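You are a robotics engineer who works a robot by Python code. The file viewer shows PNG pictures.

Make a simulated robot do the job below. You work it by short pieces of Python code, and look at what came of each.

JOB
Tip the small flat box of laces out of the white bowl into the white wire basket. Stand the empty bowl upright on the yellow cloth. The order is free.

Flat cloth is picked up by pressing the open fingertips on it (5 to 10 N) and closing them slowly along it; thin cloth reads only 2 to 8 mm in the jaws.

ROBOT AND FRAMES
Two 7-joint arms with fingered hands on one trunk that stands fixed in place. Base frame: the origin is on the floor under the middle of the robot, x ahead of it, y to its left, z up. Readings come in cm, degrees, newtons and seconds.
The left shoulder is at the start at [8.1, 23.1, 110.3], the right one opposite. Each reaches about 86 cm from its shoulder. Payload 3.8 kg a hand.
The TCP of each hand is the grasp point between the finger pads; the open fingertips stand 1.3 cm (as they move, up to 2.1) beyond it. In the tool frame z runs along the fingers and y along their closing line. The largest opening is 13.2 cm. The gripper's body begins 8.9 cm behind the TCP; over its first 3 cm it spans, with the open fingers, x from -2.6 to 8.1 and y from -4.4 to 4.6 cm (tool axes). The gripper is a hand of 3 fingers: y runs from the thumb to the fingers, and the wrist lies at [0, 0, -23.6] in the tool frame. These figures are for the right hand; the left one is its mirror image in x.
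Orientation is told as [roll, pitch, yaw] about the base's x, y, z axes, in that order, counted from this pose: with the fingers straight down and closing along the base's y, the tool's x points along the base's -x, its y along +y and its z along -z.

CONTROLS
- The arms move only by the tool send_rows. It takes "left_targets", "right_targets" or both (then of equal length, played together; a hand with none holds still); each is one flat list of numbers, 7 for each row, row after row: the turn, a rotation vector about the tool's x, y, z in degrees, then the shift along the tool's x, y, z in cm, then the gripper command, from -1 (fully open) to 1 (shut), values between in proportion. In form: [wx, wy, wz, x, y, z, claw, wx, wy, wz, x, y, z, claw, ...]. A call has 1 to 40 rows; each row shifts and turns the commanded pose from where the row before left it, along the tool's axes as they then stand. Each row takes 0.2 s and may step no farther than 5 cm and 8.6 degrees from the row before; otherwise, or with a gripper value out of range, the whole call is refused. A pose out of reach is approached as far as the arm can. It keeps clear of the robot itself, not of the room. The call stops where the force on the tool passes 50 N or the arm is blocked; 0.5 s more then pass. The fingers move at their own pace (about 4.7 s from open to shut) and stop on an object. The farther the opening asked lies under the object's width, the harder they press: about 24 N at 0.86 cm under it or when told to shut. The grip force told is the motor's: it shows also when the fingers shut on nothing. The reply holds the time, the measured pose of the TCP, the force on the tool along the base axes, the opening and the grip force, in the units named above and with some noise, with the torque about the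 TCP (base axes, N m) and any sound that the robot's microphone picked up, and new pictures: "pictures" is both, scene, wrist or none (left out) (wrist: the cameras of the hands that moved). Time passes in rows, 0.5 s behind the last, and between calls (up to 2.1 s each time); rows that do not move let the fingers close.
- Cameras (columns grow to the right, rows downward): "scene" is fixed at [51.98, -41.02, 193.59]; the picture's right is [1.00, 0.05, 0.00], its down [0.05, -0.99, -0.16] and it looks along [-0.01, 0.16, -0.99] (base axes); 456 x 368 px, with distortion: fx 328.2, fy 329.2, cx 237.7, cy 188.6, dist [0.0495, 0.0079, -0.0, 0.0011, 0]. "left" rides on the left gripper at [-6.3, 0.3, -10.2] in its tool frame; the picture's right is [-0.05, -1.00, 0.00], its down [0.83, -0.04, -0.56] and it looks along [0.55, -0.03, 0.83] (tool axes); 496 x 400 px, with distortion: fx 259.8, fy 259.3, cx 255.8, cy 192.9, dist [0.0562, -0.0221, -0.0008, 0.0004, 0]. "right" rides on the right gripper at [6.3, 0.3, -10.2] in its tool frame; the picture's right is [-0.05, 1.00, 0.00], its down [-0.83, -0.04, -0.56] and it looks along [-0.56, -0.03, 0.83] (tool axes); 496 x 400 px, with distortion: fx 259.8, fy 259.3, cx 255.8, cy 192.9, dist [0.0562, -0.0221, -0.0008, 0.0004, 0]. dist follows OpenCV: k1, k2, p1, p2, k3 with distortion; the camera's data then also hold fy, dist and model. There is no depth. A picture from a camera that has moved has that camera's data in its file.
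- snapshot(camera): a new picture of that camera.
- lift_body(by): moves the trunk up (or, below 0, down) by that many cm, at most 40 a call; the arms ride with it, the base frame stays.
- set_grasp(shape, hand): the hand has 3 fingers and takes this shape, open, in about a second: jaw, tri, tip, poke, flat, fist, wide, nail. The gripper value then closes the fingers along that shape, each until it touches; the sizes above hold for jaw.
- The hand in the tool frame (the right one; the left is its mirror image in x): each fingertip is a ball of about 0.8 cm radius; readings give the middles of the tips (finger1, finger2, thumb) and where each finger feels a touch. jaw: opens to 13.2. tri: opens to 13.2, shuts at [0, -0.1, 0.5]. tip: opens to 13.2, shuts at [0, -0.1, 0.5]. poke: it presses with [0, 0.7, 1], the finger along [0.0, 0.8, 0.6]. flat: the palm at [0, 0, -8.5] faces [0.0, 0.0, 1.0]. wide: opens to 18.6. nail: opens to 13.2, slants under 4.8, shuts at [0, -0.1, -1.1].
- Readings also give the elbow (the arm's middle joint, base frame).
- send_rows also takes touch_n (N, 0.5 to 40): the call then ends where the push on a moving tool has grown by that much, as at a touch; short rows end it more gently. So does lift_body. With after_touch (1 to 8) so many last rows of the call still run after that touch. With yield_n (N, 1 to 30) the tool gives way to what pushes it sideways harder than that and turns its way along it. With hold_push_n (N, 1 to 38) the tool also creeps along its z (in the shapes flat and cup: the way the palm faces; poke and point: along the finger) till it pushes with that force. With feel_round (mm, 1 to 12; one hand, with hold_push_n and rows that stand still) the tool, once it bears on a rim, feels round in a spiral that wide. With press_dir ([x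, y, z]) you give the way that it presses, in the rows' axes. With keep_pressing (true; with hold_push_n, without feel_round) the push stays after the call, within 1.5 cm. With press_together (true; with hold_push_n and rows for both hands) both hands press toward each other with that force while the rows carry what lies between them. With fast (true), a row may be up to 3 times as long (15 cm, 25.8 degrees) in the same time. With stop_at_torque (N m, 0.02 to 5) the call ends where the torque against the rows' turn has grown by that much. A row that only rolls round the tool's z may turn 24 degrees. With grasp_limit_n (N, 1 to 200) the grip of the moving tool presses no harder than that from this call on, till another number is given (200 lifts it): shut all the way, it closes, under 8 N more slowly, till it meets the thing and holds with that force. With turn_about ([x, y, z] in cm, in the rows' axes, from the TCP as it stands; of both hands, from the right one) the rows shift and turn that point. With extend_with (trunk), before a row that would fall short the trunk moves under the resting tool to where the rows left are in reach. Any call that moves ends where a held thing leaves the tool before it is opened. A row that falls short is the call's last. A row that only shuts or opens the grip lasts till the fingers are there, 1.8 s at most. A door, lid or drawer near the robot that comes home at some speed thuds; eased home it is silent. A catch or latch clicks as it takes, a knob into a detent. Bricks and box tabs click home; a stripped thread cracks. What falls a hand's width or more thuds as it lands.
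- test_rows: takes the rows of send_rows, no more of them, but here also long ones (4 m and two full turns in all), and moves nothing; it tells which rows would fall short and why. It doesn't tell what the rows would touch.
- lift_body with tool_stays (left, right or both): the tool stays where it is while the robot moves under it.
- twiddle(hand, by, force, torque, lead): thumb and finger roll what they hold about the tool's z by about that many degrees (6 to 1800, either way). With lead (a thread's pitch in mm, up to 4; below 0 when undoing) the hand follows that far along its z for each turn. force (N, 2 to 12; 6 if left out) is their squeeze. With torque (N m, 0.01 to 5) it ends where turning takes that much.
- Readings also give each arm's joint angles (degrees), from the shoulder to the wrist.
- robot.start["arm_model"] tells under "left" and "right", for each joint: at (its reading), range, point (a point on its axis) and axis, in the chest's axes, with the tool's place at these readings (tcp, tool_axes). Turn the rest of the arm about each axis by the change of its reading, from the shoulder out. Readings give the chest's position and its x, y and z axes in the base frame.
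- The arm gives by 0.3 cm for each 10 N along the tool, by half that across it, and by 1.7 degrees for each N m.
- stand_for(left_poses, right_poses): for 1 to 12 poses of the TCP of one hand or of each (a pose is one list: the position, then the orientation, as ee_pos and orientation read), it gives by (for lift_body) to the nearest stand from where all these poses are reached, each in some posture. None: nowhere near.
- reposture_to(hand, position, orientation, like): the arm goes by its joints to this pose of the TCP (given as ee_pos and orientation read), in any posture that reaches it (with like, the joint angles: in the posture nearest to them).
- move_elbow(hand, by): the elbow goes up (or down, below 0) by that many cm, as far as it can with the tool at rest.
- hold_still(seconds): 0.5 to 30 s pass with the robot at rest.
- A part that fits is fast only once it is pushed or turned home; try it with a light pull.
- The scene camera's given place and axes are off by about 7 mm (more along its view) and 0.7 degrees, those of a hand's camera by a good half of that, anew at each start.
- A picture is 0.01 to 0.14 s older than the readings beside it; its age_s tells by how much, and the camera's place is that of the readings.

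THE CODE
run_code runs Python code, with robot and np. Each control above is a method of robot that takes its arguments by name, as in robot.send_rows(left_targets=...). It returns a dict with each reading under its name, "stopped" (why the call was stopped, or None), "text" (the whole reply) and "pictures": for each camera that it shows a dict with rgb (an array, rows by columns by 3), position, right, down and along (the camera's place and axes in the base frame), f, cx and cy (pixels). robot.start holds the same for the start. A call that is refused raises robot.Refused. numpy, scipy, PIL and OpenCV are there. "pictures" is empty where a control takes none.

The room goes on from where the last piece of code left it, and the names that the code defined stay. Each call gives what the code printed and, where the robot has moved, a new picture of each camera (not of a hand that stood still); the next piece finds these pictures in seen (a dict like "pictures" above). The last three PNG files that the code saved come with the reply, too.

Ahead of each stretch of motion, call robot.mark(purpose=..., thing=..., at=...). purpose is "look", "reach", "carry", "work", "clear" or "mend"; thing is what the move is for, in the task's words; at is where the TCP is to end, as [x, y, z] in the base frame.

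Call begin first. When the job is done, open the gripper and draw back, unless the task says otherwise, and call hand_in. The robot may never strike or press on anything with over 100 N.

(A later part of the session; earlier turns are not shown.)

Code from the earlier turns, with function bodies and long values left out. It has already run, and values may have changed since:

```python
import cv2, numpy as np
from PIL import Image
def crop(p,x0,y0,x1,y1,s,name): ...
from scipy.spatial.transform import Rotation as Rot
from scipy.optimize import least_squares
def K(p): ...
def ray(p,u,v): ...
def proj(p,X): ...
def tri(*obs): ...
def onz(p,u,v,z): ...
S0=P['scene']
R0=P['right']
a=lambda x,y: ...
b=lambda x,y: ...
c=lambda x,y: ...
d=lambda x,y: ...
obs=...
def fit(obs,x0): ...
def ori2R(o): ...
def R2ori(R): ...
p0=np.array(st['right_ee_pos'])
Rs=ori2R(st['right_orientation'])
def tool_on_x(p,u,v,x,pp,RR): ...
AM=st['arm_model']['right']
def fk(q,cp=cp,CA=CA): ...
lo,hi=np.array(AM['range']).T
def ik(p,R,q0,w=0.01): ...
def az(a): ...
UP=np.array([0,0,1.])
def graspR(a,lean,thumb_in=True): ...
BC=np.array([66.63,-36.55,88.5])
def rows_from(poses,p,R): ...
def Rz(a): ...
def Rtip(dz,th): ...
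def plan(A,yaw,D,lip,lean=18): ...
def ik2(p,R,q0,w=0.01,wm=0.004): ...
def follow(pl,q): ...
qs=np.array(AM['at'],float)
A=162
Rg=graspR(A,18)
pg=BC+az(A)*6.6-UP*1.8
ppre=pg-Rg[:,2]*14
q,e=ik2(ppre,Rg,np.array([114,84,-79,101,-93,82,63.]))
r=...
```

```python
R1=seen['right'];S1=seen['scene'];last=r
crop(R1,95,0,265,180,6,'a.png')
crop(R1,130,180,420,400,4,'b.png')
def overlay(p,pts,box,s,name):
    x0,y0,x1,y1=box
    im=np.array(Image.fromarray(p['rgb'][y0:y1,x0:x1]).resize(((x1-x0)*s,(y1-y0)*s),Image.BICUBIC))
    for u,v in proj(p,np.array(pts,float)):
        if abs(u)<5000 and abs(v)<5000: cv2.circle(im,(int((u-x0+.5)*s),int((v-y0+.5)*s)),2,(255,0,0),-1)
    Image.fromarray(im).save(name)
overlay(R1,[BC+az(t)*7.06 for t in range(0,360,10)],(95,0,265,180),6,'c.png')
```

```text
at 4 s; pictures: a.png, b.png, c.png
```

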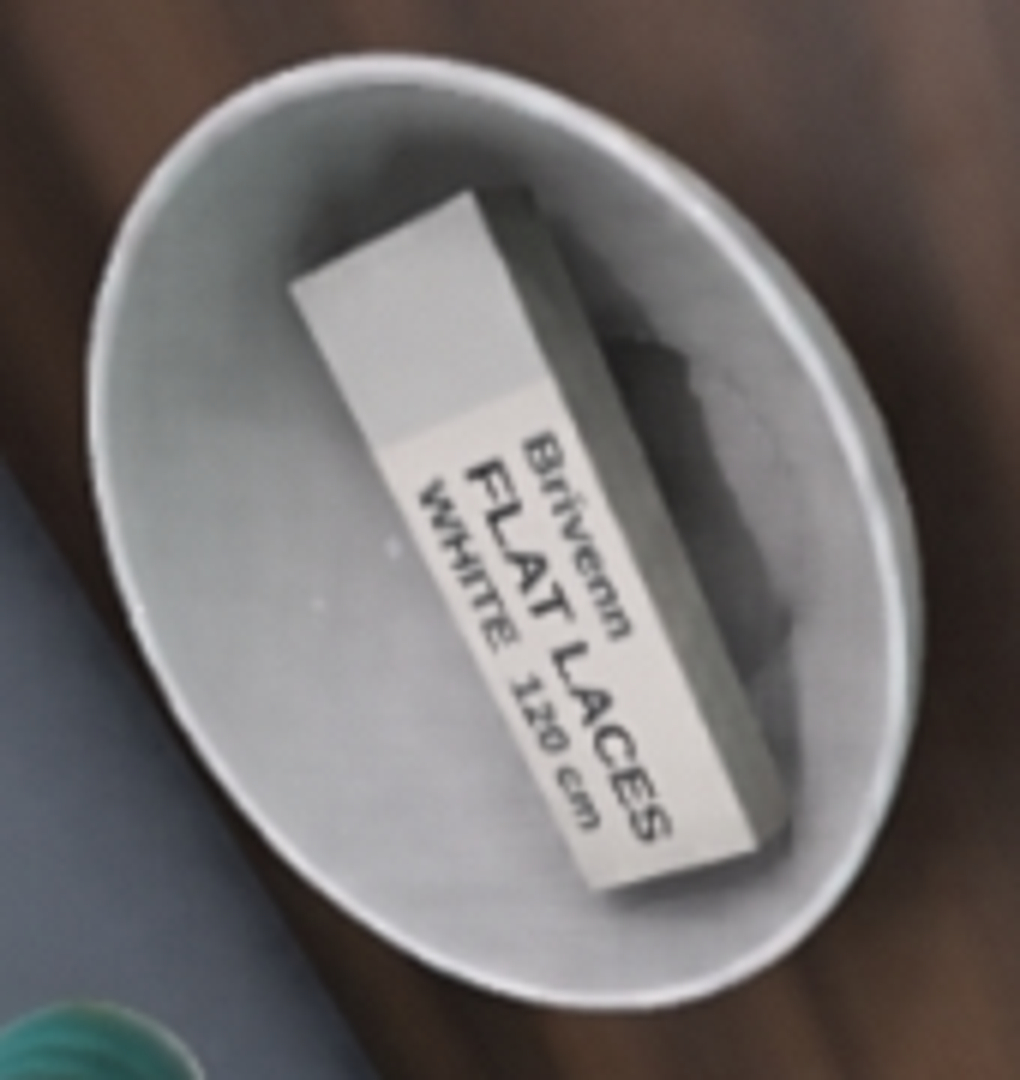

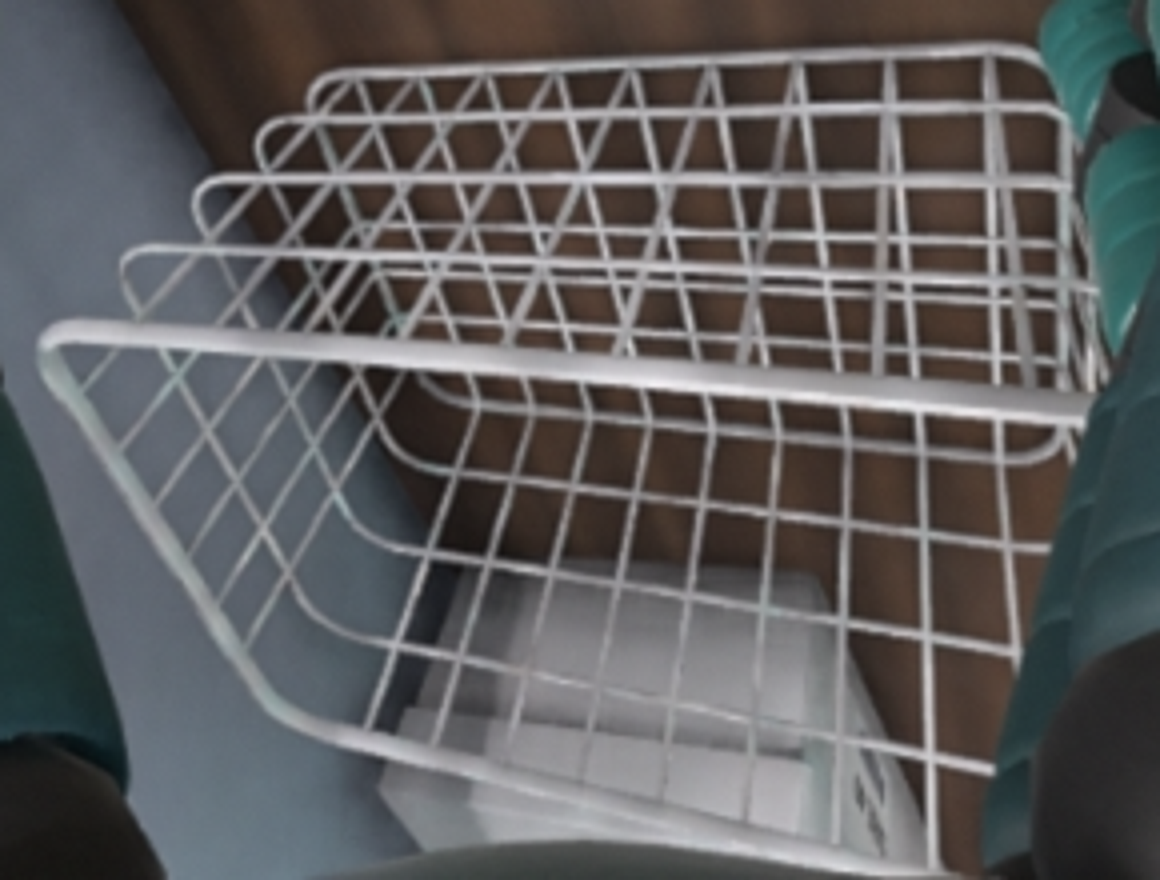

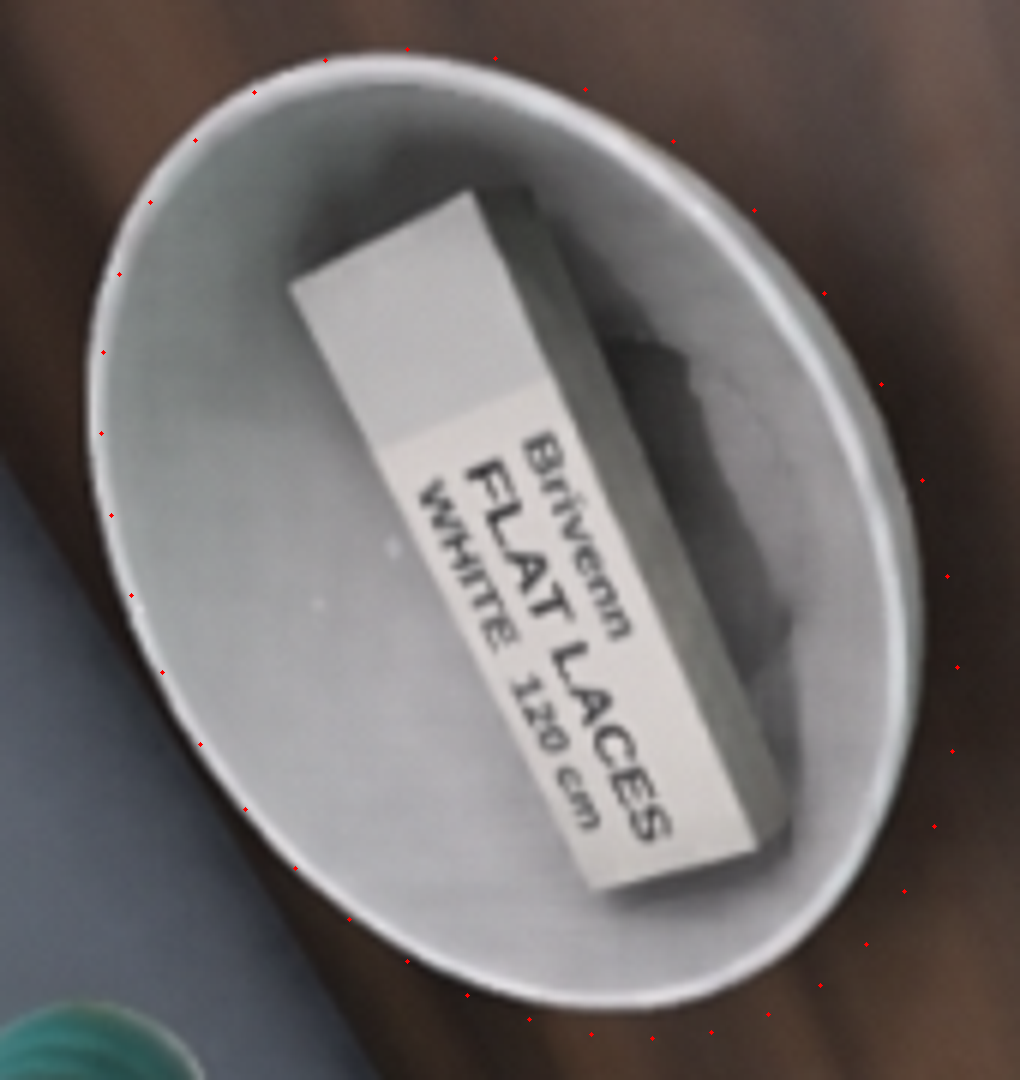

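```python
e_=lambda x,y:(R1,95+(x+.5)/6-.5,(y+.5)/6-.5)
f_=lambda x,y:(R1,130+(x+.5)/4-.5,180+(y+.5)/4-.5)
obs1=[e_(*q) for q in [(390,68),(200,127),(110,290),(98,450),(137,605),(250,812),(420,948),(620,1002),(800,925),(893,740),(880,530),(800,338),(680,197),(530,97)]]
print(fit(obs1+obs[8:],[66,-36,89,7]));print(fit(obs1+obs[:8],[66,-36,89,7]))
tracks={'b1':[c(340,228),d(767,372),e_(757,848)],'b2':[c(484,228),d(770,518),e_(595,890)],'b3':[c(480,637),d(266,541),e_(290,288)],'b4':[c(331,632),d(248,396),e_(471,190)],
'c1':[a(424,760),b(89,583)],'c2':[a(112,759),(R0,40+667/5-.4,130+118/5-.4)],'c3':[a(113,1094),(R0,40+119/5-.4,130+170/5-.4)],
'k1':[a(470,413),b(594,776),f_(52,340)],'k2':[a(502,160),b(1020,792),f_(295,720)],'k3':[a(110,362),b(703,268)]}
rimobs=obs+obs1
def adj(p,x):
    M=np.stack([p['right'],p['down'],p['along']],1);M2=M@Rot.from_rotvec(np.radians(x[:3])).as_matrix()
    q=dict(p);q['right'],q['down'],q['along']=M2.T;q['position']=p['position']+M@x[3:];return q
def bundle():
    names=list(tracks);X0=np.concatenate([tri(*tracks[n])[0] for n in names])
    def f(x):
        cache={}
        def cam(p):
            if id(p) not in cache: cache[id(p)]=adj(p,x[:6] if p['f']>300 else x[6:12])
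            return cache[id(p)]
        res=list(x[:3]/.5)+list(x[3:6]/[.45,.45,.8])+list(x[6:9]/.3)+list(x[9:12]/.25)
        for p,u,v in rimobs:
            o,dd=ray(cam(p),u,v);t=(x[14]-o[2])/dd[2];res.append((np.linalg.norm((o+dd*t)[:2]-x[12:14])-x[15])/t*p['f']/.5)
        for i,n in enumerate(names):
            for p,u,v in tracks[n]: res+=list((proj(cam(p),x[16+3*i:19+3*i])[0]-[u,v])/(1.5 if n[0]=='k' else .5))
        return res
    rr=least_squares(f,np.r_[np.zeros(12),BC,7,X0]);x=rr.x
    print(x[:12].round(2),'rim',x[12:16].round(2),'rms',np.std(rr.fun).round(2))
    for i,n in enumerate(names):print(n,x[16+3*i:19+3*i].round(2))
    return x
xb=bundle()
```

```text
(array([ 68.43, -36.84,  86.53,   7.26]), array([-0.03,  0.06, -0.01,  0.01, -0.04,  0.15,  0.03,  0.04, -0.04,
       -0.01, -0.03,  0.  , -0.03, -0.  ,  0.04,  0.11, -0.02,  0.04,
        0.12, -0.07, -0.28, -0.03]))
(array([ 66.87, -36.74,  88.48,   6.85]), array([-0.08,  0.06,  0.01, -0.  , -0.1 , -0.02, -0.25, -0.36, -0.47,
       -0.41, -0.35, -0.24, -0.2 , -0.11,  0.53,  0.59,  0.09,  0.05,
        0.54,  0.4 , -0.07,  0.43]))
[-0.18  0.68  0.2   0.32  0.01 -0.12  0.04  0.03 -0.13  0.07  0.03 -0.01] rim [ 68.51 -36.78  86.4    7.31] rms 0.5
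b1 [ 66.54 -31.32  84.7 ]
b2 [ 70.42 -31.32  84.7 ]
b3 [ 70.49 -42.2   84.71]
b4 [ 66.49 -42.21  84.74]
c1 [ 76.74 -49.3   80.27]
c2 [ 50.57 -50.44  80.1 ]
c3 [ 51.93 -76.11  80.57]
k1 [ 77.09 -22.2   94.32]
k2 [79.33 -1.71 94.22]
k3 [ 49.18 -19.46  94.67]
at 4 s; pictures: none, as the robot has not moved
```

```python
BC=xb[12:15].copy();RB=xb[15]
cam=lambda p:adj(p,xb[:6] if p['f']>300 else xb[6:12])
def prof(ob):
    o,dd=ray(cam(ob[0]),*ob[1:]);return [round(float(np.linalg.norm((o+dd*(BC[2]-h-o[2])/dd[2])[:2]-BC[:2])),2) for h in np.arange(0,6.1,.5)]
print(np.arange(0,6.1,.5))
for q_ in [(922,640),(912,520),(880,420),(830,330)]:print(prof(e_(*q_)))
print(prof(d(520,168)))
for z in (83.2,82.9,82.6,82.3):print(z,onz(cam(R1),*e_(527,187)[1:],z),onz(cam(R1),*e_(785,828)[1:],z))
print('rim edges',[prof(e_(*q_))[0] for q_ in [(390,54),(390,83),(889,680),(910,680)]])
for z in (110,113,115): print(z,onz(cam(S0),337,200,z),onz(cam(R0),250,370.5,z))
print('cloth',[onz(cam(S0),*a(*q_)[1:],80.3) for q_ in [(112,759),(424,760),(439,1095),(113,1094)]])
print('basket',[onz(cam(S0),*a(*q_)[1:],94.4) for q_ in [(107,345),(141,125),(170,106),(485,150),(506,180),(482,395),(455,416),(125,371)]])
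print([onz(cam(R1),*f_(*q_)[1:],94.4) for q_ in [(100,333),(1080,408),(370,741),(900,862)]])
```

```text
[0.  0.5 1.  1.5 2.  2.5 3.  3.5 4.  4.5 5.  5.5 6. ]
[7.72, 7.54, 7.36, 7.19, 7.02, 6.85, 6.69, 6.53, 6.38, 6.23, 6.09, 5.95, 5.82]
[7.84, 7.64, 7.44, 7.24, 7.04, 6.84, 6.64, 6.44, 6.24, 6.05, 5.85, 5.66, 5.47]
[7.85, 7.65, 7.44, 7.23, 7.02, 6.81, 6.6, 6.39, 6.18, 5.97, 5.76, 5.55, 5.34]
[7.78, 7.58, 7.37, 7.17, 6.96, 6.76, 6.56, 6.35, 6.15, 5.95, 5.75, 5.56, 5.36]
[8.78, 8.42, 8.07, 7.72, 7.37, 7.02, 6.66, 6.31, 5.96, 5.61, 5.26, 4.91, 4.55]
83.2 [ 66.46 -42.16  83.2 ] [ 66.73 -31.16  83.2 ]
82.9 [ 66.63 -42.21  82.9 ] [ 66.91 -31.08  82.9 ]
82.6 [ 66.81 -42.25  82.6 ] [ 67.09 -31.    82.6 ]
82.3 [ 66.99 -42.3   82.3 ] [ 67.27 -30.92  82.3 ]
rim edges [7.44, 7.12, 7.16, 7.51]
110 [ 78.2  -29.41 110.  ] [ 88.15 -34.24 110.  ]
113 [ 77.27 -29.83 113.  ] [ 80.86 -33.73 113.  ]
115 [ 76.65 -30.11 115.  ] [ 76.01 -33.39 115.  ]
cloth [array([ 50.59, -50.4 ,  80.3 ]), array([ 76.75, -49.27,  80.3 ]), array([ 78.02, -75.05,  80.3 ]), array([ 51.95, -76.18,  80.3 ])]
basket [array([ 48.88, -18.21,  94.4 ]), array([50.69, -0.3 , 94.4 ]), array([52.92,  1.39, 94.4 ]), array([77.96, -1.12, 94.4 ]), array([79.63, -3.52, 94.4 ]), array([ 77.89, -20.8 ,  94.4 ]), array([ 75.84, -22.53,  94.4 ]), array([ 50.37, -20.19,  94.4 ])]
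[array([ 74.84, -22.55,  94.4 ]), array([ 51.02, -20.12,  94.4 ]), array([75.8 , -1.61, 94.4 ]), array([57.61, -0.48, 94.4 ])]
at 4 s; pictures: none, as the robot has not moved
```

```python
def pose(r): return np.array(r['right_ee_pos']),ori2R(r['right_orientation'])
def slerp(Ra,Rb,s): return Ra@Rot.from_rotvec(Rot.from_matrix(Ra.T@Rb).as_rotvec()*s).as_matrix()
def show(r): print('stopped:',r['stopped']);print('\n'.join(l for l in r['text'].split('\n') if not l.startswith('left_') and not l.startswith('chest ax')))
cmd=[ppre.copy(),Rg.copy()]
def go(poses,**kw):
    global cmd,last
    r=robot.send_rows(right_targets=rows_from(poses,*cmd),**kw);last=r
    cmd=[poses[-1][0].copy(),poses[-1][1].copy()] if not r['stopped'] else list(pose(r))
    show(r);return r
ease=lambda s:s*s*(3-2*s)
Rg=graspR(A,17);pg=BC+az(A)*6.8-UP*1.8
n=21
poses=[(ppre+(pg-ppre)*ease(i/n),slerp(cmd[1],Rg,i/n),0.53) for i in range(1,n+1)]
robot.mark(purpose='reach',thing='white bowl',at=[float(x) for x in pg])
r=go(poses);print(pg)
```

```text
stopped: None
t: 8.0
right_ee_pos: [62.23, -34.76, 84.51]
right_orientation: [-17.1, 0.1, 71.9]
right_contact_force: [0.2, 0.4, -0.5]
right_wrist_torque: [-0.02, 0.0, -0.01]
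right_gripper_width: 3.04
right_finger_force: 0.1
right_shape: jaw
right_fingertips: [[1.15, 2.27, 0.54], [-1.17, 2.33, 0.56], [-0.03, -2.53, 0.45]]
right_joint angles: [103.3, 77.3, -80.8, 90.3, -97.8, 70.3, 57.8]
right_elbow: [30.02, -47.43, 111.99]
right joints allow a turn about the tool's z of: [110.0, -230.0]
trunk travel left (down, up): [-38.3, 9.8]
chest position: [3.94, -0.07, 108.38]
[ 62.04298921 -34.68074873  84.59690623]
at 8 s; pictures: scene, right
```

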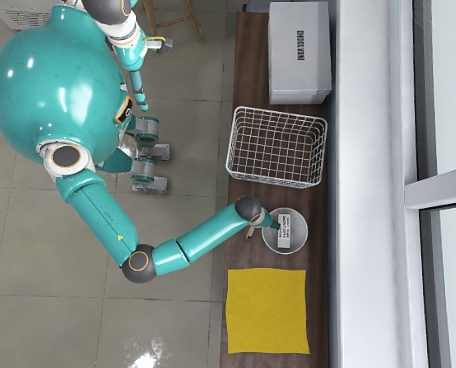

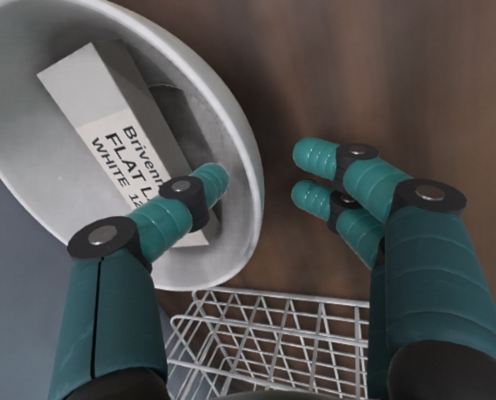

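```python
R2=seen['right'];p2,Rr2=pose(last)
overlay(cam(R2),[BC+az(t)*RB for t in range(0,360,5)],(0,0,496,400),2,'a.png')
print('thumb',tool_on_x(R2,181,185,1.0,p2,Rr2),tool_on_x(R2,102,234,1.15,p2,Rr2))
print('finger',tool_on_x(R2,357,149,2.2,p2,Rr2),tool_on_x(R2,430,191,2.3,p2,Rr2))
print('rim in tool',Rr2.T@(BC+az(A)*RB-p2))
```

```text
thumb [ 1.   -2.7  -1.42] [ 1.15 -4.34 -4.32]
finger [ 2.2   4.02 -1.44] [ 2.3   4.91 -4.45]
rim in tool [-0.01305124  0.12335621 -2.01215488]
at 8 s; pictures: a.png
```

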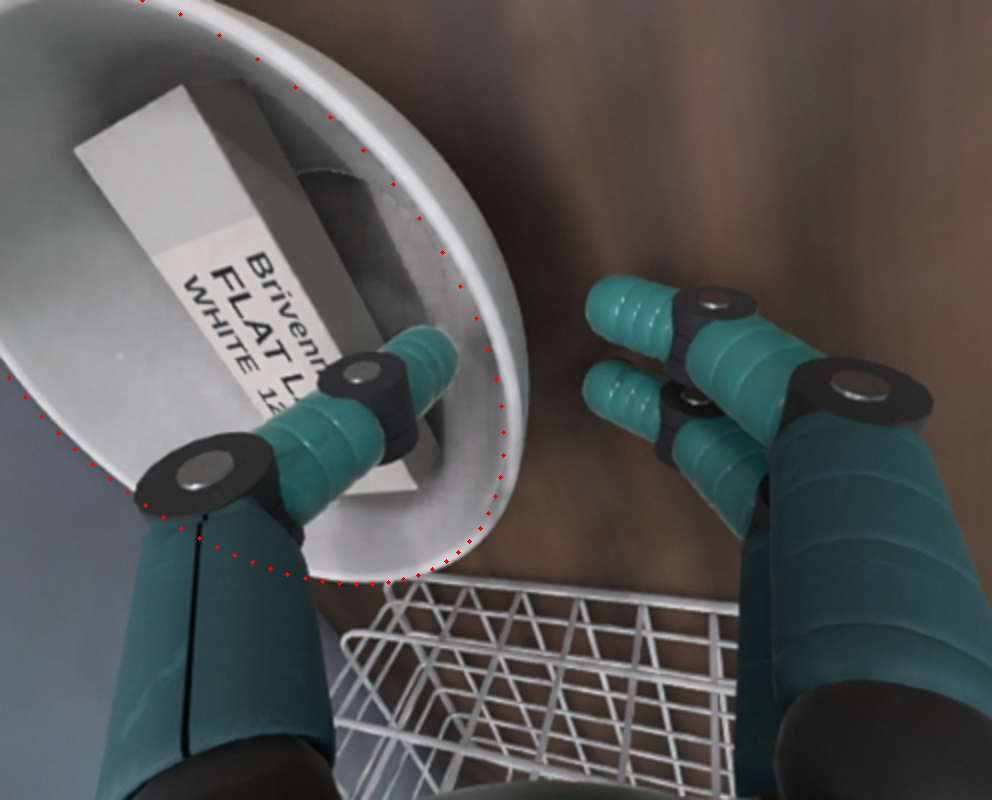

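```python
g_=lambda x,y:(R2,(x+.5)/2-.5,(y+.5)/2-.5)
rimobs=obs+obs1+[g_(*q) for q in [(200,3),(290,60),(370,135),(440,220),(490,320),(513,410),(506,500),(460,555),(380,579),(60,432),(10,365)]]
tracks['b3'].append(g_(73,151));tracks['b4'].append(g_(183,85));tracks['b1'].append(g_(417,489))
xb=bundle();BC=xb[12:15].copy();RB=xb[15]
print('rim in tool',Rr2.T@(BC+az(A)*RB-p2),'wall',Rr2.T@(BC+az(A)*(RB-.65)-UP*2.3-p2))
for q_ in [(528,420),(515,310),(460,180),(370,88)]:print(prof(g_(*q_)))
for q_ in [(912,520),(880,420)]:print(prof(e_(*q_)))
print(prof(d(520,168)))
overlay(cam(R2),[BC+az(t)*RB for t in range(0,360,5)]+[p2+Rr2@np.array(t) for t in last['right_fingertips']],(0,0,496,400),2,'a.png')
```

```text
[-0.1   0.74  0.16  0.32  0.02 -0.03  0.27  0.48  0.28 -0.21  0.34  0.05] rim [ 68.57 -36.62  86.35   7.32] rms 1.17
b1 [ 66.67 -31.1   84.55]
b2 [ 70.55 -31.14  84.62]
b3 [ 70.72 -42.05  84.43]
b4 [ 66.75 -42.06  84.39]
c1 [ 76.95 -49.14  79.83]
c2 [ 50.72 -50.27  79.68]
c3 [ 52.1  -76.14  79.77]
k1 [ 77.22 -22.11  94.3 ]
k2 [79.59 -1.55 94.16]
k3 [ 49.29 -19.38  94.9 ]
rim in tool [-0.18100364  0.1436807  -1.96884385] wall [-0.18615235  0.19870732  0.42060077]
[7.6, 7.46, 7.35, 7.26, 7.2, 7.15, 7.14, 7.15, 7.18, 7.24, 7.32, 7.42, 7.55]
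[7.8, 7.57, 7.36, 7.15, 6.94, 6.74, 6.55, 6.36, 6.19, 6.02, 5.86, 5.71, 5.58]
[8.01, 7.78, 7.54, 7.31, 7.08, 6.85, 6.61, 6.38, 6.15, 5.91, 5.68, 5.45, 5.22]
[7.85, 7.63, 7.42, 7.21, 7.01, 6.81, 6.62, 6.44, 6.27, 6.11, 5.95, 5.81, 5.68]
[7.77, 7.58, 7.38, 7.19, 6.99, 6.8, 6.61, 6.41, 6.22, 6.04, 5.85, 5.66, 5.48]
[7.78, 7.58, 7.38, 7.17, 6.97, 6.77, 6.57, 6.36, 6.16, 5.96, 5.75, 5.55, 5.35]
[8.75, 8.4, 8.05, 7.7, 7.35, 7.0, 6.66, 6.31, 5.96, 5.61, 5.26, 4.91, 4.57]
at 8 s; pictures: a.png
```

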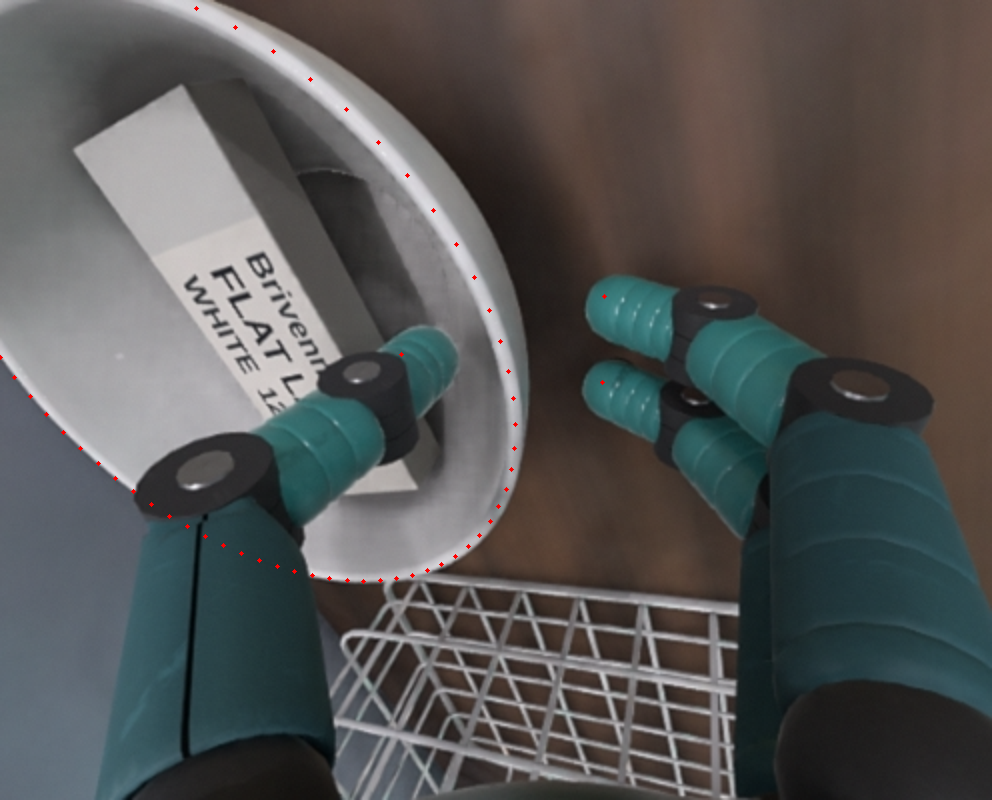

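```python
Rg0=cmd[1].copy();tipc=pg+Rg0[:,2]*.5
poses=[]
for l,g in ((20,.7),(23,.85),(25,1),(25,1),(25,1),(25,1),(25,1)):
    Rg=graspR(A,l);poses.append((tipc-Rg[:,2]*.5,Rg,g))
pg=poses[-1][0]
r=go(poses)
```

```text
stopped: None
t: 9.9
right_ee_pos: [62.04, -34.66, 84.66]
right_orientation: [-25.0, -0.1, 72.1]
right_contact_force: [0.3, -0.6, 0.3]
right_mean force: [-0.24, 0.0, -0.36]
right_wrist_torque: [-0.03, -0.02, 0.0]
right_gripper_width: 0.83
right_finger_force: 24.0
right_shape: jaw
right_fingertips: [[1.2, 0.5, 0.43], [-1.23, 0.49, 0.26], [0.03, -1.13, 0.26]]
right_touch: [[1.05, 0.21, 0.07], [-1.06, 0.17, -0.03], [0.0, -0.53, 0.09]]
right_joint angles: [101.8, 80.3, -81.3, 99.0, -108.1, 66.2, 66.9]
right_elbow: [28.64, -48.33, 111.98]
right joints allow a turn about the tool's z of: [110.0, -240.0]
trunk travel left (down, up): [-38.3, 9.8]
chest position: [3.94, -0.08, 108.38]
at 10 s; pictures: scene, right
```

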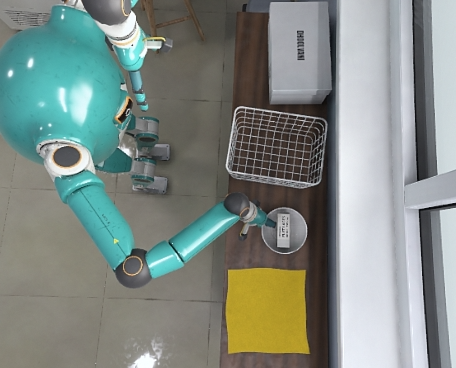

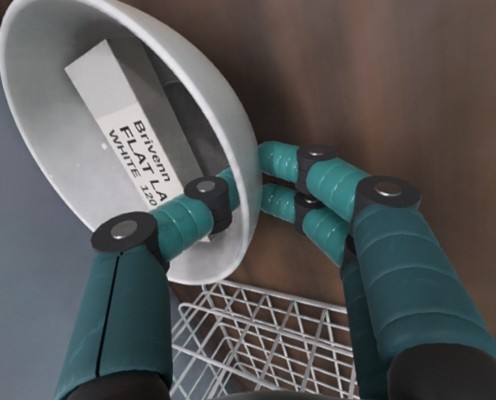

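```python
from scipy.interpolate import PchipInterpolator
R3=seen['right']
off=pg-BC;D=264
keys=np.array([[0,*BC,0,0],
[3,68.4,-36.6,88.3,0,0],
[8,67.2,-36,96.5,-8,0],
[12,66,-32.5,103.5,-20,0],
[18,64.5,-22,104.5,-36,8],
[24,64,-14.5,103,-47,35],
[30,64,-11.5,100.8,-52,65],
[37,64,-10.3,99,-52,90],
[43,64,-10.8,98.8,-52,105],
[49,64,-12,100,-52,120]])
sp=PchipInterpolator(keys[:,0],keys[:,1:])
def bp(k):
    Rb=Rtip(D,k[4])@Rz(k[3]);return (np.array(k[:3])+Rb@off,Rb@Rg,1)
cor=np.array([[48.7,-20,94.5],[77.7,-22.8,94.5],[79.8,-1.7,94.5],[50.8,.8,94.5]])
rimpts=np.concatenate([np.linspace(cor[i],cor[(i+1)%4],50) for i in range(4)])
def boxd(Pt,l,h): return np.linalg.norm(np.maximum(0,np.maximum(np.array(l)-Pt,Pt-np.array(h))),axis=1).min()
bowlpts=np.array([az(t)*r_-UP*h for t in range(0,360,10) for r_,h in ((7.5,0),(7.1,1.5),(6.6,3),(5.7,4.5),(4,6.3))])
def clear(k):
    p_,R_,_=bp(k);Pt=(rimpts-p_)@R_;Rb=R_@Rg.T;B=np.array(k[:3])+bowlpts@Rb.T
    return np.round([boxd(Pt,[-2.8,-4.6,-13.8],[8.1,4.6,-8.9]),boxd(Pt,[-2.8,-5.6,-9],[2.8,6,-3]),boxd(Pt,[0,0,-25],[0,0,-14])-5,np.linalg.norm(B[:,None]-rimpts[None],axis=2).min(),B[:,2].min()],1)
q=np.array(last['right_joint angles'])
for t in range(0,50,2):
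    k=sp(t);p_,R_,_=bp(k);q,e=ik2(p_,R_,q)
    print(t,p_.round(1),round(k[4]),clear(k),q.round(),round(e,1),fk(q)[2][3].round(),fk(q)[2][5].round())
print(robot.test_rows(right_targets=rows_from([bp(sp(t)) for t in range(1,50,2)],*cmd))['text'])
```

```text
0 [ 62.  -34.7  84.6] 0 [ 8.4  9.6  7.3 10.8 80. ] [ 101.   80.  -80.   99. -108.   67.   67.] 0.0 [ 29. -49. 112.] [ 52. -32. 106.]
2 [ 61.9 -34.6  85.7] 0 [ 8.6  9.2  7.6 10.  81.2] [ 101.   81.  -79.   99. -108.   68.   66.] 0.0 [ 29. -49. 112.] [ 52. -32. 107.]
4 [ 61.7 -34.5  87.7] 0 [ 8.6  8.5  8.3  8.7 83.2] [ 103.   82.  -77.  100. -106.   71.   66.] 0.0 [ 28. -49. 113.] [ 52. -31. 109.]
6 [ 61.3 -34.   91. ] 0 [ 8.3  7.7  9.4  7.2 86.5] [ 106.   82.  -76.  101. -104.   76.   69.] 0.0 [ 28. -49. 114.] [ 52. -30. 112.]
8 [ 61.  -33.1  94.7] 0 [ 9.1  6.9 11.2  6.9 90.2] [ 110.   80.  -74.  100. -103.   83.   73.] 0.0 [ 29. -48. 115.] [ 52. -29. 116.]
10 [ 60.7 -31.3  98.9] 0 [11.3  6.5 13.6  7.1 94.4] [ 116.   77.  -74.   98. -101.   91.   79.] 0.0 [ 30. -46. 117.] [ 52. -26. 120.]
12 [ 60.5 -28.4 101.7] 0 [13.4  7.5 15.3  6.8 97.2] [122.  72. -75.  95. -99.  97.  87.] 0.0 [ 32. -44. 118.] [ 53. -22. 123.]
14 [ 60.3 -24.8 102.4] 1 [14.   8.1 15.6  4.9 97.7] [125.  66. -77.  93. -97. 100.  96.] 0.0 [ 34. -41. 119.] [ 53. -18. 124.]
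16 [ 60.3 -20.3 102.9] 4 [14.5  9.4 16.8  3.8 97.8] [128.  60. -79.  89. -94. 101. 104.] 0.0 [ 36. -38. 120.] [ 54. -14. 125.]
18 [ 60.3 -16.3 103.4] 8 [15.1 10.6 18.3  3.7 97.7] [130.  55. -79.  84. -91. 100. 111.] 0.0 [ 37. -35. 121.] [ 54. -11. 126.]
20 [ 60.5 -13.  103.9] 15 [15.6 11.5 19.   2.7 97.1] [131.  53. -79.  81. -87.  97. 116.] 0.0 [ 37. -34. 121.] [ 55. -10. 127.]
22 [ 60.7 -10.2 104.4] 25 [16.3 12.7 19.7  3.2 96.3] [130.  53. -76.  80. -83.  92. 121.] 0.0 [ 37. -34. 121.] [ 55. -11. 127.]
24 [ 60.9  -8.4 104.9] 35 [16.3 13.3 20.   3.8 95.5] [128.  56. -73.  81. -79.  85. 124.] 0.0 [ 37. -35. 120.] [ 55. -13. 127.]
26 [ 61.1  -7.4 105.3] 45 [15.3 13.  19.8  3.9 95. ] [124.  59. -70.  83. -75.  79. 126.] 0.0 [ 36. -37. 119.] [ 55. -16. 127.]
28 [ 61.3  -7.  105.5] 56 [13.8 12.4 18.5  5.1 94.3] [119.  63. -67.  85. -71.  71. 126.] 0.0 [ 35. -40. 117.] [ 55. -19. 125.]
30 [ 61.3  -7.  105.6] 65 [12.3 11.8 16.8  6.4 93.6] [113.  66. -63.  88. -67.  63. 124.] 0.0 [ 34. -42. 115.] [ 55. -22. 123.]
32 [ 61.2  -7.2 105.5] 73 [10.7 11.1 15.1  5.5 92.9] [108.  69. -60.  91. -62.  56. 121.] 0.0 [ 33. -44. 113.] [ 55. -25. 120.]
34 [ 61.1  -7.5 105.3] 80 [ 9.1 10.1 13.2  4.6 92.2] [102.  71. -56.  92. -57.  50. 116.] 0.0 [ 32. -45. 111.] [ 55. -27. 118.]
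36 [ 61.1  -7.9 105.1] 87 [ 7.8  9.  11.6  3.9 91.6] [ 96.  72. -53.  94. -52.  45. 111.] 0.0 [ 31. -46. 109.] [ 55. -28. 115.]
38 [ 61.   -8.5 105.1] 93 [ 6.8  8.  10.3  3.5 91.5] [ 90.  72. -49.  94. -46.  43. 105.] 0.0 [ 31. -47. 108.] [ 54. -30. 113.]
40 [ 61.   -9.2 105.1] 98 [ 5.9  7.1  9.2  3.5 91.4] [ 85.  72. -45.  94. -41.  41.  99.] 0.0 [ 30. -48. 106.] [ 54. -31. 111.]
42 [ 60.9  -9.9 105.1] 103 [ 5.   6.2  8.3  3.7 91.5] [ 80.  71. -41.  94. -36.  40.  94.] 0.0 [ 29. -48. 104.] [ 54. -32. 109.]
44 [ 60.8 -10.7 105.2] 108 [ 4.1  5.4  7.4  4.2 91.7] [ 75.  70. -36.  93. -32.  40.  88.] 0.0 [ 29. -48. 102.] [ 54. -33. 107.]
46 [ 60.8 -11.7 105.5] 112 [ 3.5  4.8  6.8  4.7 92.3] [ 70.  68. -32.  92. -27.  41.  84.] 0.0 [ 28. -48. 101.] [ 54. -34. 106.]
48 [ 60.7 -12.7 105.9] 118 [ 3.2  4.5  6.5  5.3 93.1] [ 66.  66. -28.  91. -23.  42.  80.] 0.0 [ 28. -48.  99.] [ 54. -35. 104.]
every row is in reach
right fingertips at the last pose, as now bent (base frame): [[59.6, -12.4, 106.2], [61.7, -13.3, 107.1], [61.2, -13.0, 105.2]]
at 10 s; pictures: scene
```

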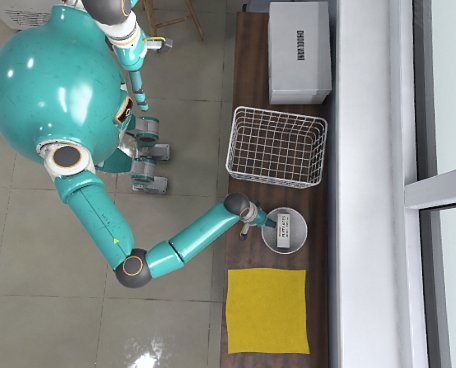

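```python
robot.mark(purpose='carry',thing='white bowl',at=[float(x) for x in bp(sp(22))[0]])
r=go([bp(sp(t)) for t in range(1,6)])
```

```text
stopped: None
t: 11.5
right_ee_pos: [61.52, -34.27, 89.32]
right_orientation: [-24.8, 0.2, 70.1]
right_contact_force: [0.0, 0.2, -2.7]
right_wrist_torque: [0.07, 0.19, 0.03]
right_gripper_width: 0.61
right_finger_force: 23.8
right_shape: jaw
right_fingertips: [[1.2, 0.37, 0.5], [-1.2, 0.44, 0.26], [-0.04, -1.16, 0.3]]
right_touch: [[1.1, -0.16, 0.61], [-1.07, -0.09, 0.46], [-0.01, -0.71, 0.0]]
right_joint angles: [105.8, 81.8, -78.5, 100.3, -104.7, 72.7, 67.0]
right_elbow: [28.01, -48.47, 113.71]
right joints allow a turn about the tool's z of: [100.0, -240.0]
trunk travel left (down, up): [-38.3, 9.8]
chest position: [3.96, -0.1, 108.38]
at 11 s; pictures: scene, right
```

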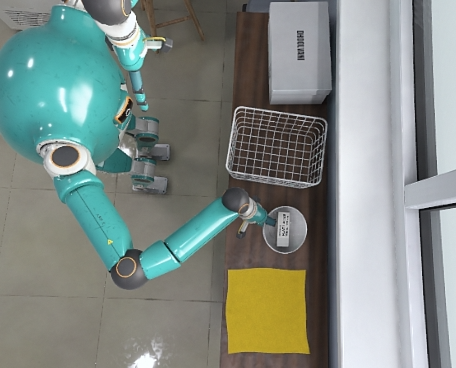

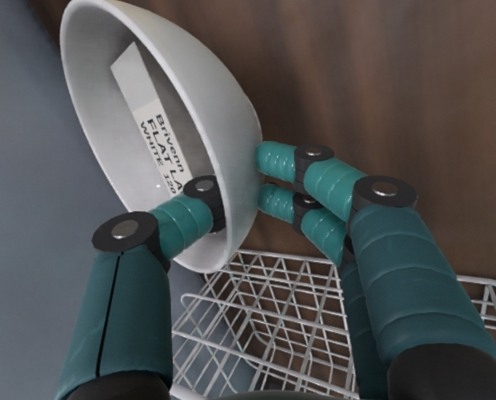

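```python
R4=seen['right'];p4,Rr4=pose(last)
crop(R4,40,0,300,290,4,'a.png')
crop(seen['scene'],240,190,320,270,10,'b.png')
```

```text
at 11 s; pictures: a.png, b.png
```

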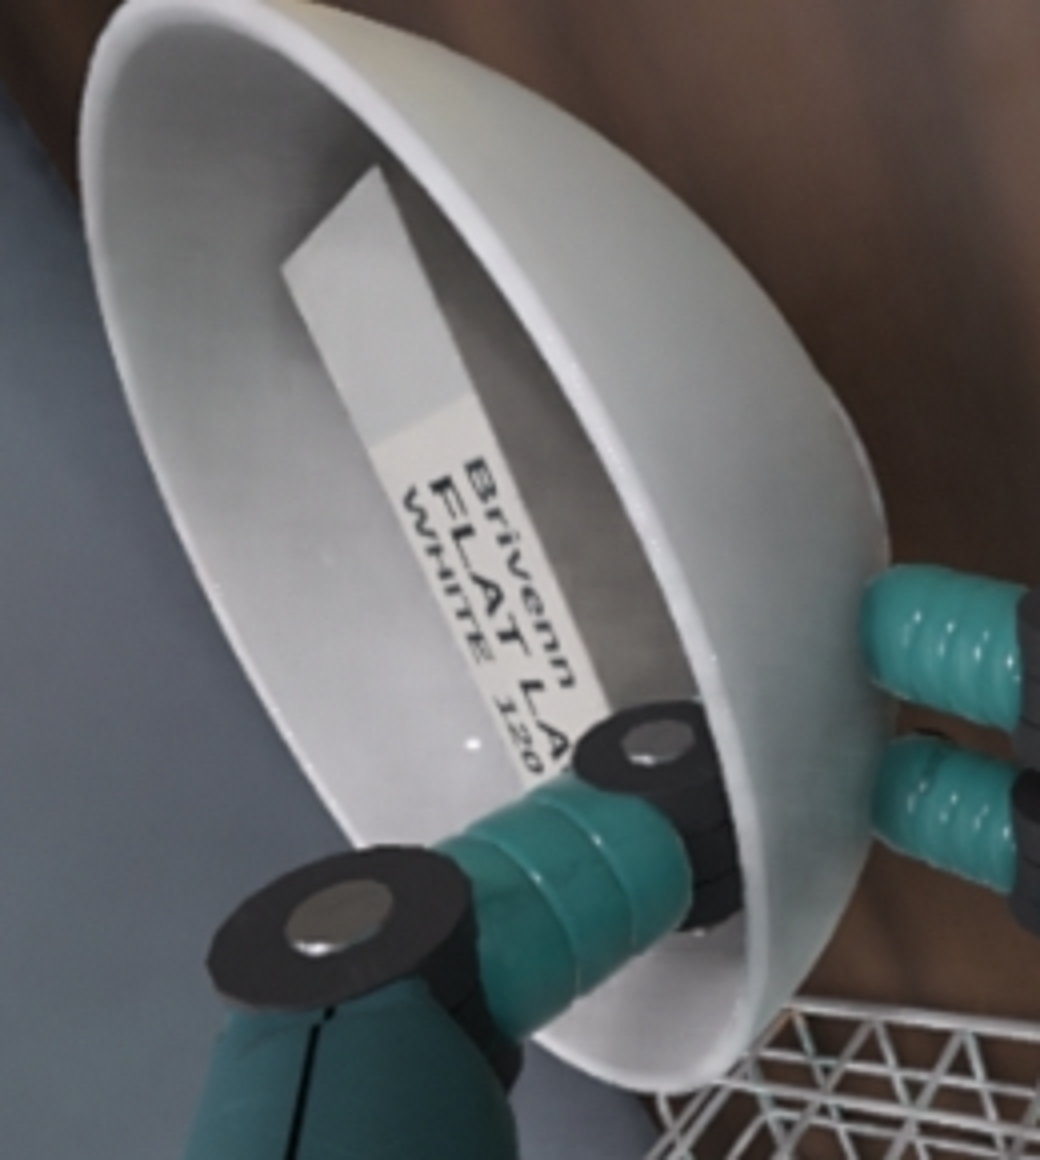

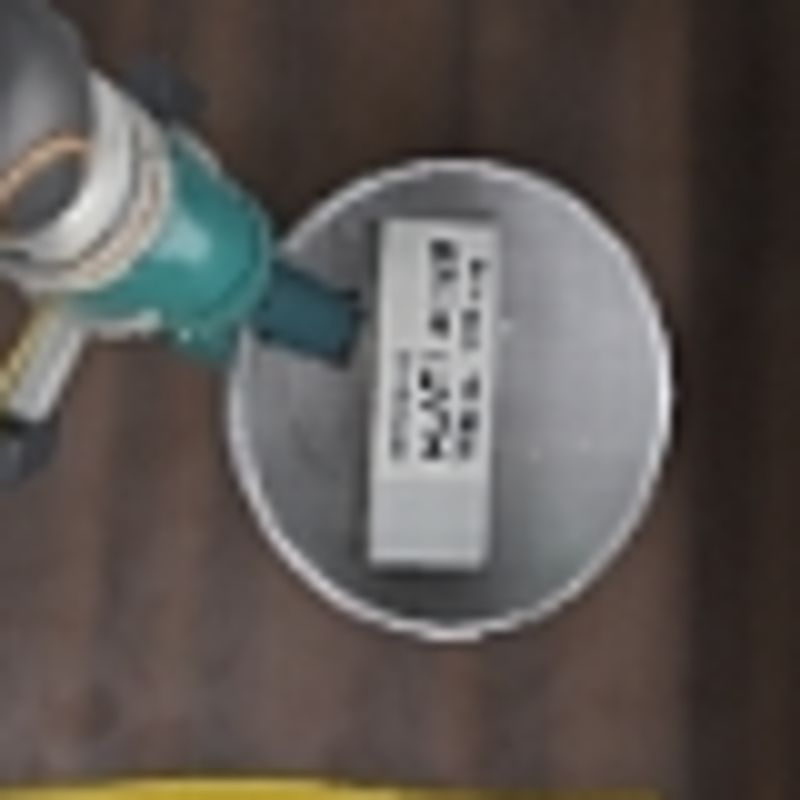

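```python
def fitrim(p,uv,c0,n0):
    p=cam(p);n0=np.array(n0,float);e1=np.cross(n0,[.3,.5,.8]);e1/=np.linalg.norm(e1);e2=np.cross(n0,e1)
    def circ(x):
        n=n0+x[3]*e1+x[4]*e2;n/=np.linalg.norm(n);u=np.cross(n,e1);u/=np.linalg.norm(u);v=np.cross(n,u)
        t=np.linspace(0,2*np.pi,721)[:,None];return n,x[:3]+RB*(np.cos(t)*u+np.sin(t)*v)
    rays=[ray(p,*w) for w in uv]
    def f(x):
        n,C=circ(x);V=C-p['position'];V/=np.linalg.norm(V,axis=1)[:,None];res=[]
        for o,dd in rays:
            i=min(np.argmax(V@dd),719);m=np.cross(V[i],V[i+1]);res.append(260*dd@m/np.linalg.norm(m))
        return res
    rr=least_squares(f,np.r_[c0,0,0],diff_step=None);n,C=circ(rr.x);return rr.x[:3],n,np.std(rr.fun),C
uv=[(40+(x+.5)/4-.5,(y+.5)/4-.5) for x,y in [(125,25),(90,150),(110,320),(165,480),(215,588),(340,825),(570,1052),(670,1085),(745,1030),(757,920),(713,680),(620,470),(490,255),(370,105),(250,18)]]
c4,n4,err,C=fitrim(R4,uv,BC+[0,0,2.5],Rtip(-20,18)@UP)
print(c4,n4,err,'tilt',np.degrees(np.arccos(n4[2])),'dir',np.degrees(np.arctan2(n4[1],n4[0])))
print('in tool',Rr4.T@(c4-p4),Rr4.T@n4,'before',Rg.T@(BC-pg),Rg.T@UP)
Ct=(C-p4)@Rr4;print('rim nearest',Ct[np.argmin(np.linalg.norm(Ct,axis=1))])
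overlay(cam(R4),C[::10],(40,0,300,290),3,'a.png');overlay(cam(seen['scene']),C[::20],(240,190,320,270),8,'b.png')
```

```text
[ 68.36871488 -36.36778174  89.42451299] [ 0.28082064 -0.09552496  0.95499463] 0.574142841035118 tilt 17.254889921760018 dir -18.78643509293658
in tool [-0.35827622 -6.53842818  2.90466896] [-0.00243103 -0.66979738 -0.74253993] before [-0.16788088 -6.97777638  1.29272077] [ 1.38777878e-17 -4.22618262e-01 -9.06307787e-01]
rim nearest [ 0.00897673 -1.1113587  -1.99194277]
at 11 s; pictures: a.png, b.png
```

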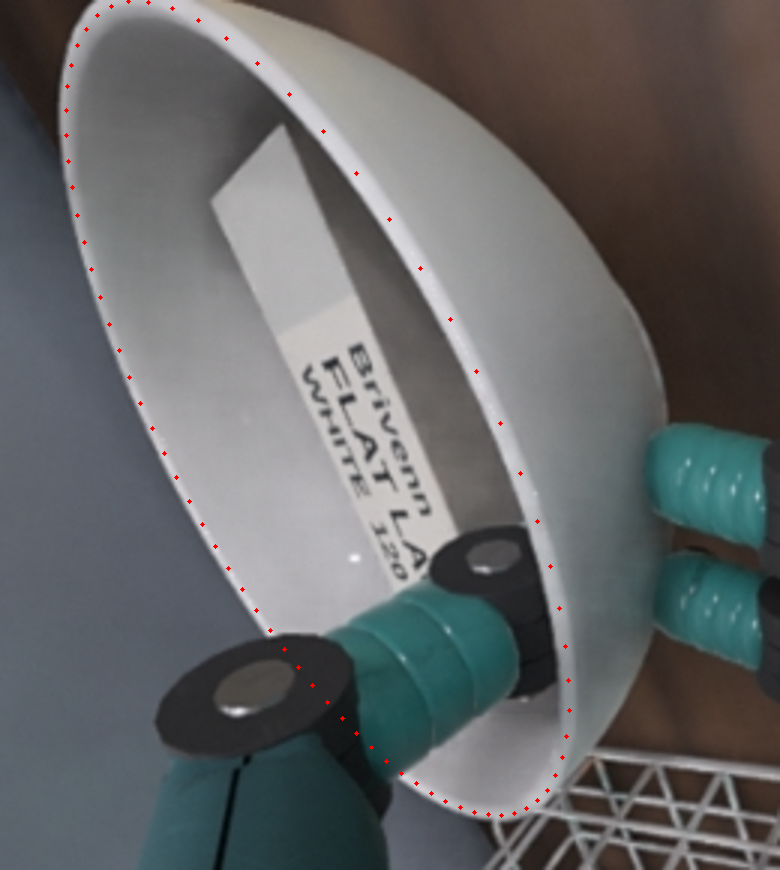

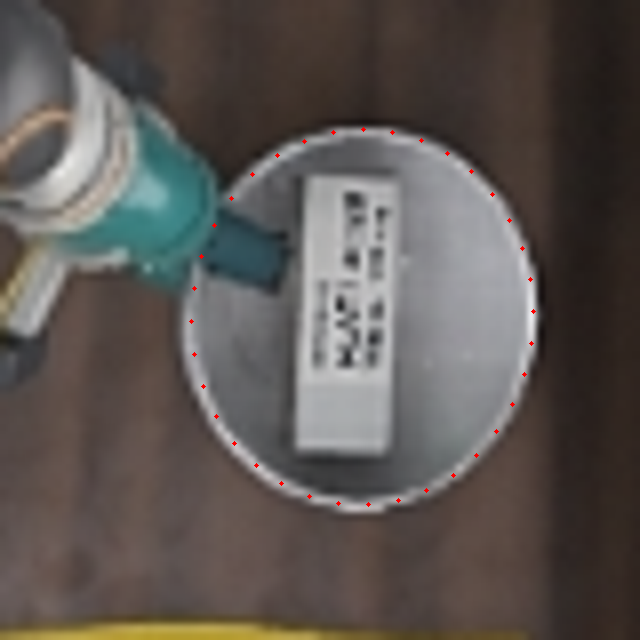

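```python
ct=Rr4.T@(c4-p4);nt=Rr4.T@n4
def bowl_in_tool(ct,nt):
    u=np.cross(nt,[1,0,0]);u/=np.linalg.norm(u);M=np.stack([u,np.cross(nt,u),nt],1);return ct+bowlpts@M.T
Bs=bowl_in_tool(ct,nt);Bu=bowl_in_tool(Rg.T@(BC-pg),Rg.T@UP)
wallpts=np.concatenate([(rimpts-[64.2,-10.9,0])*[1-.006*h,1-.008*h,1]+[64.2,-10.9,-h] for h in (0,2,4,6)])
def clear2(p_,R_):
    Pt=(rimpts-p_)@R_;o=[boxd(Pt,[-2.8,-4.6,-13.8],[8.1,4.6,-8.9]),boxd(Pt,[-2.8,-5.6,-9],[2.8,6,-3]),boxd(Pt,[0,0,-25],[0,0,-14])-5]
    for B in (Bs,Bu):
        B=p_+B@R_.T;o+=[np.linalg.norm(B[:,None]-wallpts[None],axis=2).min()]
    B=p_+Bs[::5]@R_.T
    return np.round(o,1),'lip',B[np.argmin(B[:,2])].round(1),'tilt',round(np.degrees(np.arccos((R_@nt)[2])))
k5=sp(5)
keys2=np.array([[0,*k5],
[2,67.6,-36.4,93.5,-4,0],
[6,66.8,-35.5,102.5,-13,0],
[9,66,-32,106.3,-22,0],
[15,64.7,-21.5,106.6,-37,4],
[21,64.3,-15,104,-47,30],
[27,64.3,-12.6,101,-52,57],
[33,64.3,-11.8,99,-52,77],
[39,64.3,-11.8,98.3,-52,92],
[45,64.3,-12,98.6,-52,106],
[51,64.3,-12.5,100,-52,120]])
sp2=PchipInterpolator(keys2[:,0],keys2[:,1:])
for t in range(1,52,2):
    p_,R_,_=bp(sp2(t));print(t,p_.round(1),*clear2(p_,R_))
print(robot.test_rows(right_targets=rows_from([bp(sp2(t)) for t in range(1,52,2)],*cmd))['text'])
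```

```text
1 [ 61.3 -34.2  90.3] [8.4 7.9 9.2 7.3 7.3] lip [ 74.9 -38.9  88.3] tilt 17
3 [ 61.  -33.7  93.7] [ 9.   7.5 10.9  6.9  7. ] lip [ 74.3 -39.1  91.6] tilt 17
5 [ 60.9 -32.7  98.7] [11.9  7.7 14.2  7.4  8. ] lip [ 73.7 -39.2  96.6] tilt 17
7 [ 60.7 -31.  102.4] [14.5  9.1 16.7  7.9  8.9] lip [ 72.8 -38.7 100.3] tilt 17
9 [ 60.6 -27.7 104.5] [16.1 10.2 17.9  7.1  8.4] lip [ 71.8 -36.6 102.5] tilt 17
11 [ 60.6 -23.9 104.7] [16.4 10.4 18.   5.1  6.4] lip [ 70.9 -33.8 102.6] tilt 17
13 [ 60.5 -19.5 105. ] [16.6 11.6 18.9  3.9  5.9] lip [ 69.9 -30.3 102.6] tilt 18
15 [ 60.6 -15.9 105.2] [16.8 12.1 19.8  3.3  5.8] lip [ 68.  -27.9 102.4] tilt 20
17 [ 60.8 -12.9 105.3] [17.1 12.7 20.3  3.1  4.8] lip [ 67.4 -25.  101.3] tilt 26
19 [ 61.  -10.3 105.3] [17.3 13.4 20.7  3.2  4.5] lip [ 65.7 -22.3  99.2] tilt 35
21 [ 61.3  -8.7 105.4] [17.5 14.  20.8  3.3  4.3] lip [ 65.4 -19.6  97.2] tilt 45
23 [ 61.5  -7.9 105.4] [16.4 13.5 20.5  4.2  4.1] lip [ 65.2 -17.4  95.5] tilt 55
25 [ 61.6  -7.5 105.3] [14.8 12.6 19.4  6.   3.8] lip [ 65.1 -15.3  94. ] tilt 64
27 [ 61.7  -7.5 105.1] [13.2 11.8 17.8  5.4  4.8] lip [ 65.1 -13.6  92.8] tilt 73
29 [ 61.6  -7.7 104.9] [11.6 10.9 16.2  4.5  5.9] lip [ 65.3 -12.2  92. ] tilt 80
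31 [ 61.5  -7.9 104.7] [10.1 10.2 14.6  3.8  6.1] lip [ 65.4 -10.9  91.3] tilt 86
33 [ 61.5  -8.4 104.5] [ 8.8  9.4 13.2  3.3  5.8] lip [ 64.1 -10.   91. ] tilt 92
35 [ 61.4  -8.9 104.5] [ 7.7  8.6 11.9  3.1  5.5] lip [64.2 -9.3 90.9] tilt 98
37 [ 61.4  -9.4 104.4] [ 6.7  7.8 10.8  3.   5.2] lip [64.3 -8.6 90.8] tilt 102
39 [ 61.3  -9.9 104.5] [5.9 7.1 9.9 3.1 4.9] lip [64.3 -8.  91. ] tilt 107
41 [ 61.3 -10.5 104.6] [5.2 6.4 9.1 3.5 4.7] lip [64.4 -7.4 91.4] tilt 112
43 [ 61.2 -11.  104.8] [4.6 5.8 8.4 3.4 4.7] lip [64.5 -7.  91.9] tilt 116
45 [ 61.2 -11.6 105. ] [4.  5.2 7.8 3.7 4.9] lip [64.5 -6.5 92.5] tilt 121
47 [ 61.1 -12.3 105.2] [3.6 4.8 7.2 4.  5.3] lip [64.6 -6.2 93.2] tilt 126
49 [ 61.  -13.  105.7] [3.3 4.5 6.9 4.5 5.6] lip [64.6 -5.9 94.2] tilt 130
51 [ 61.  -13.7 106.2] [3.1 4.4 6.7 5.  6. ] lip [64.7 -5.7 95.4] tilt 135
every row is in reach
right fingertips at the last pose, as now bent (base frame): [[59.9, -12.9, 106.2], [62.0, -13.8, 107.0], [61.6, -13.4, 105.1]]
at 11 s; pictures: scene
```

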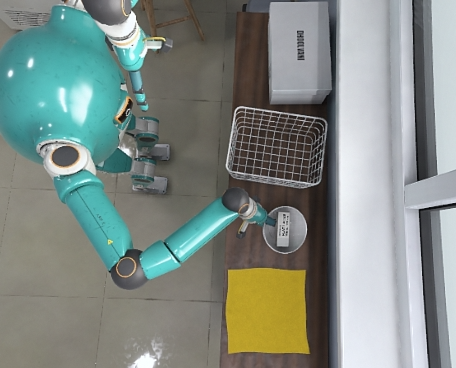

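```python
robot.mark(purpose='carry',thing='white bowl',at=[float(x) for x in bp(sp2(19))[0]])
r=go([bp(sp2(t)) for t in range(1,20)])
```

```text
stopped: None
t: 15.7
right_ee_pos: [61.05, -10.45, 105.37]
right_orientation: [-8.3, -10.7, 26.0]
right_contact_force: [-0.4, 0.1, -3.8]
right_wrist_torque: [0.18, 0.1, 0.03]
right_gripper_width: 0.65
right_finger_force: 23.8
right_shape: jaw
right_fingertips: [[1.2, 0.37, 0.5], [-1.2, 0.44, 0.26], [-0.04, -1.16, 0.3]]
right_touch: [[1.04, -0.05, 0.59], [-1.12, -0.1, 0.57], [0.0, -0.68, 0.06]]
right_joint angles: [131.9, 50.0, -77.7, 75.6, -83.9, 96.4, 119.4]
right_elbow: [37.54, -32.03, 121.52]
right joints allow a turn about the tool's z of: [50.0, -290.0]
trunk travel left (down, up): [-38.3, 9.8]
chest position: [3.95, -0.08, 108.37]
at 16 s; pictures: scene, right
```

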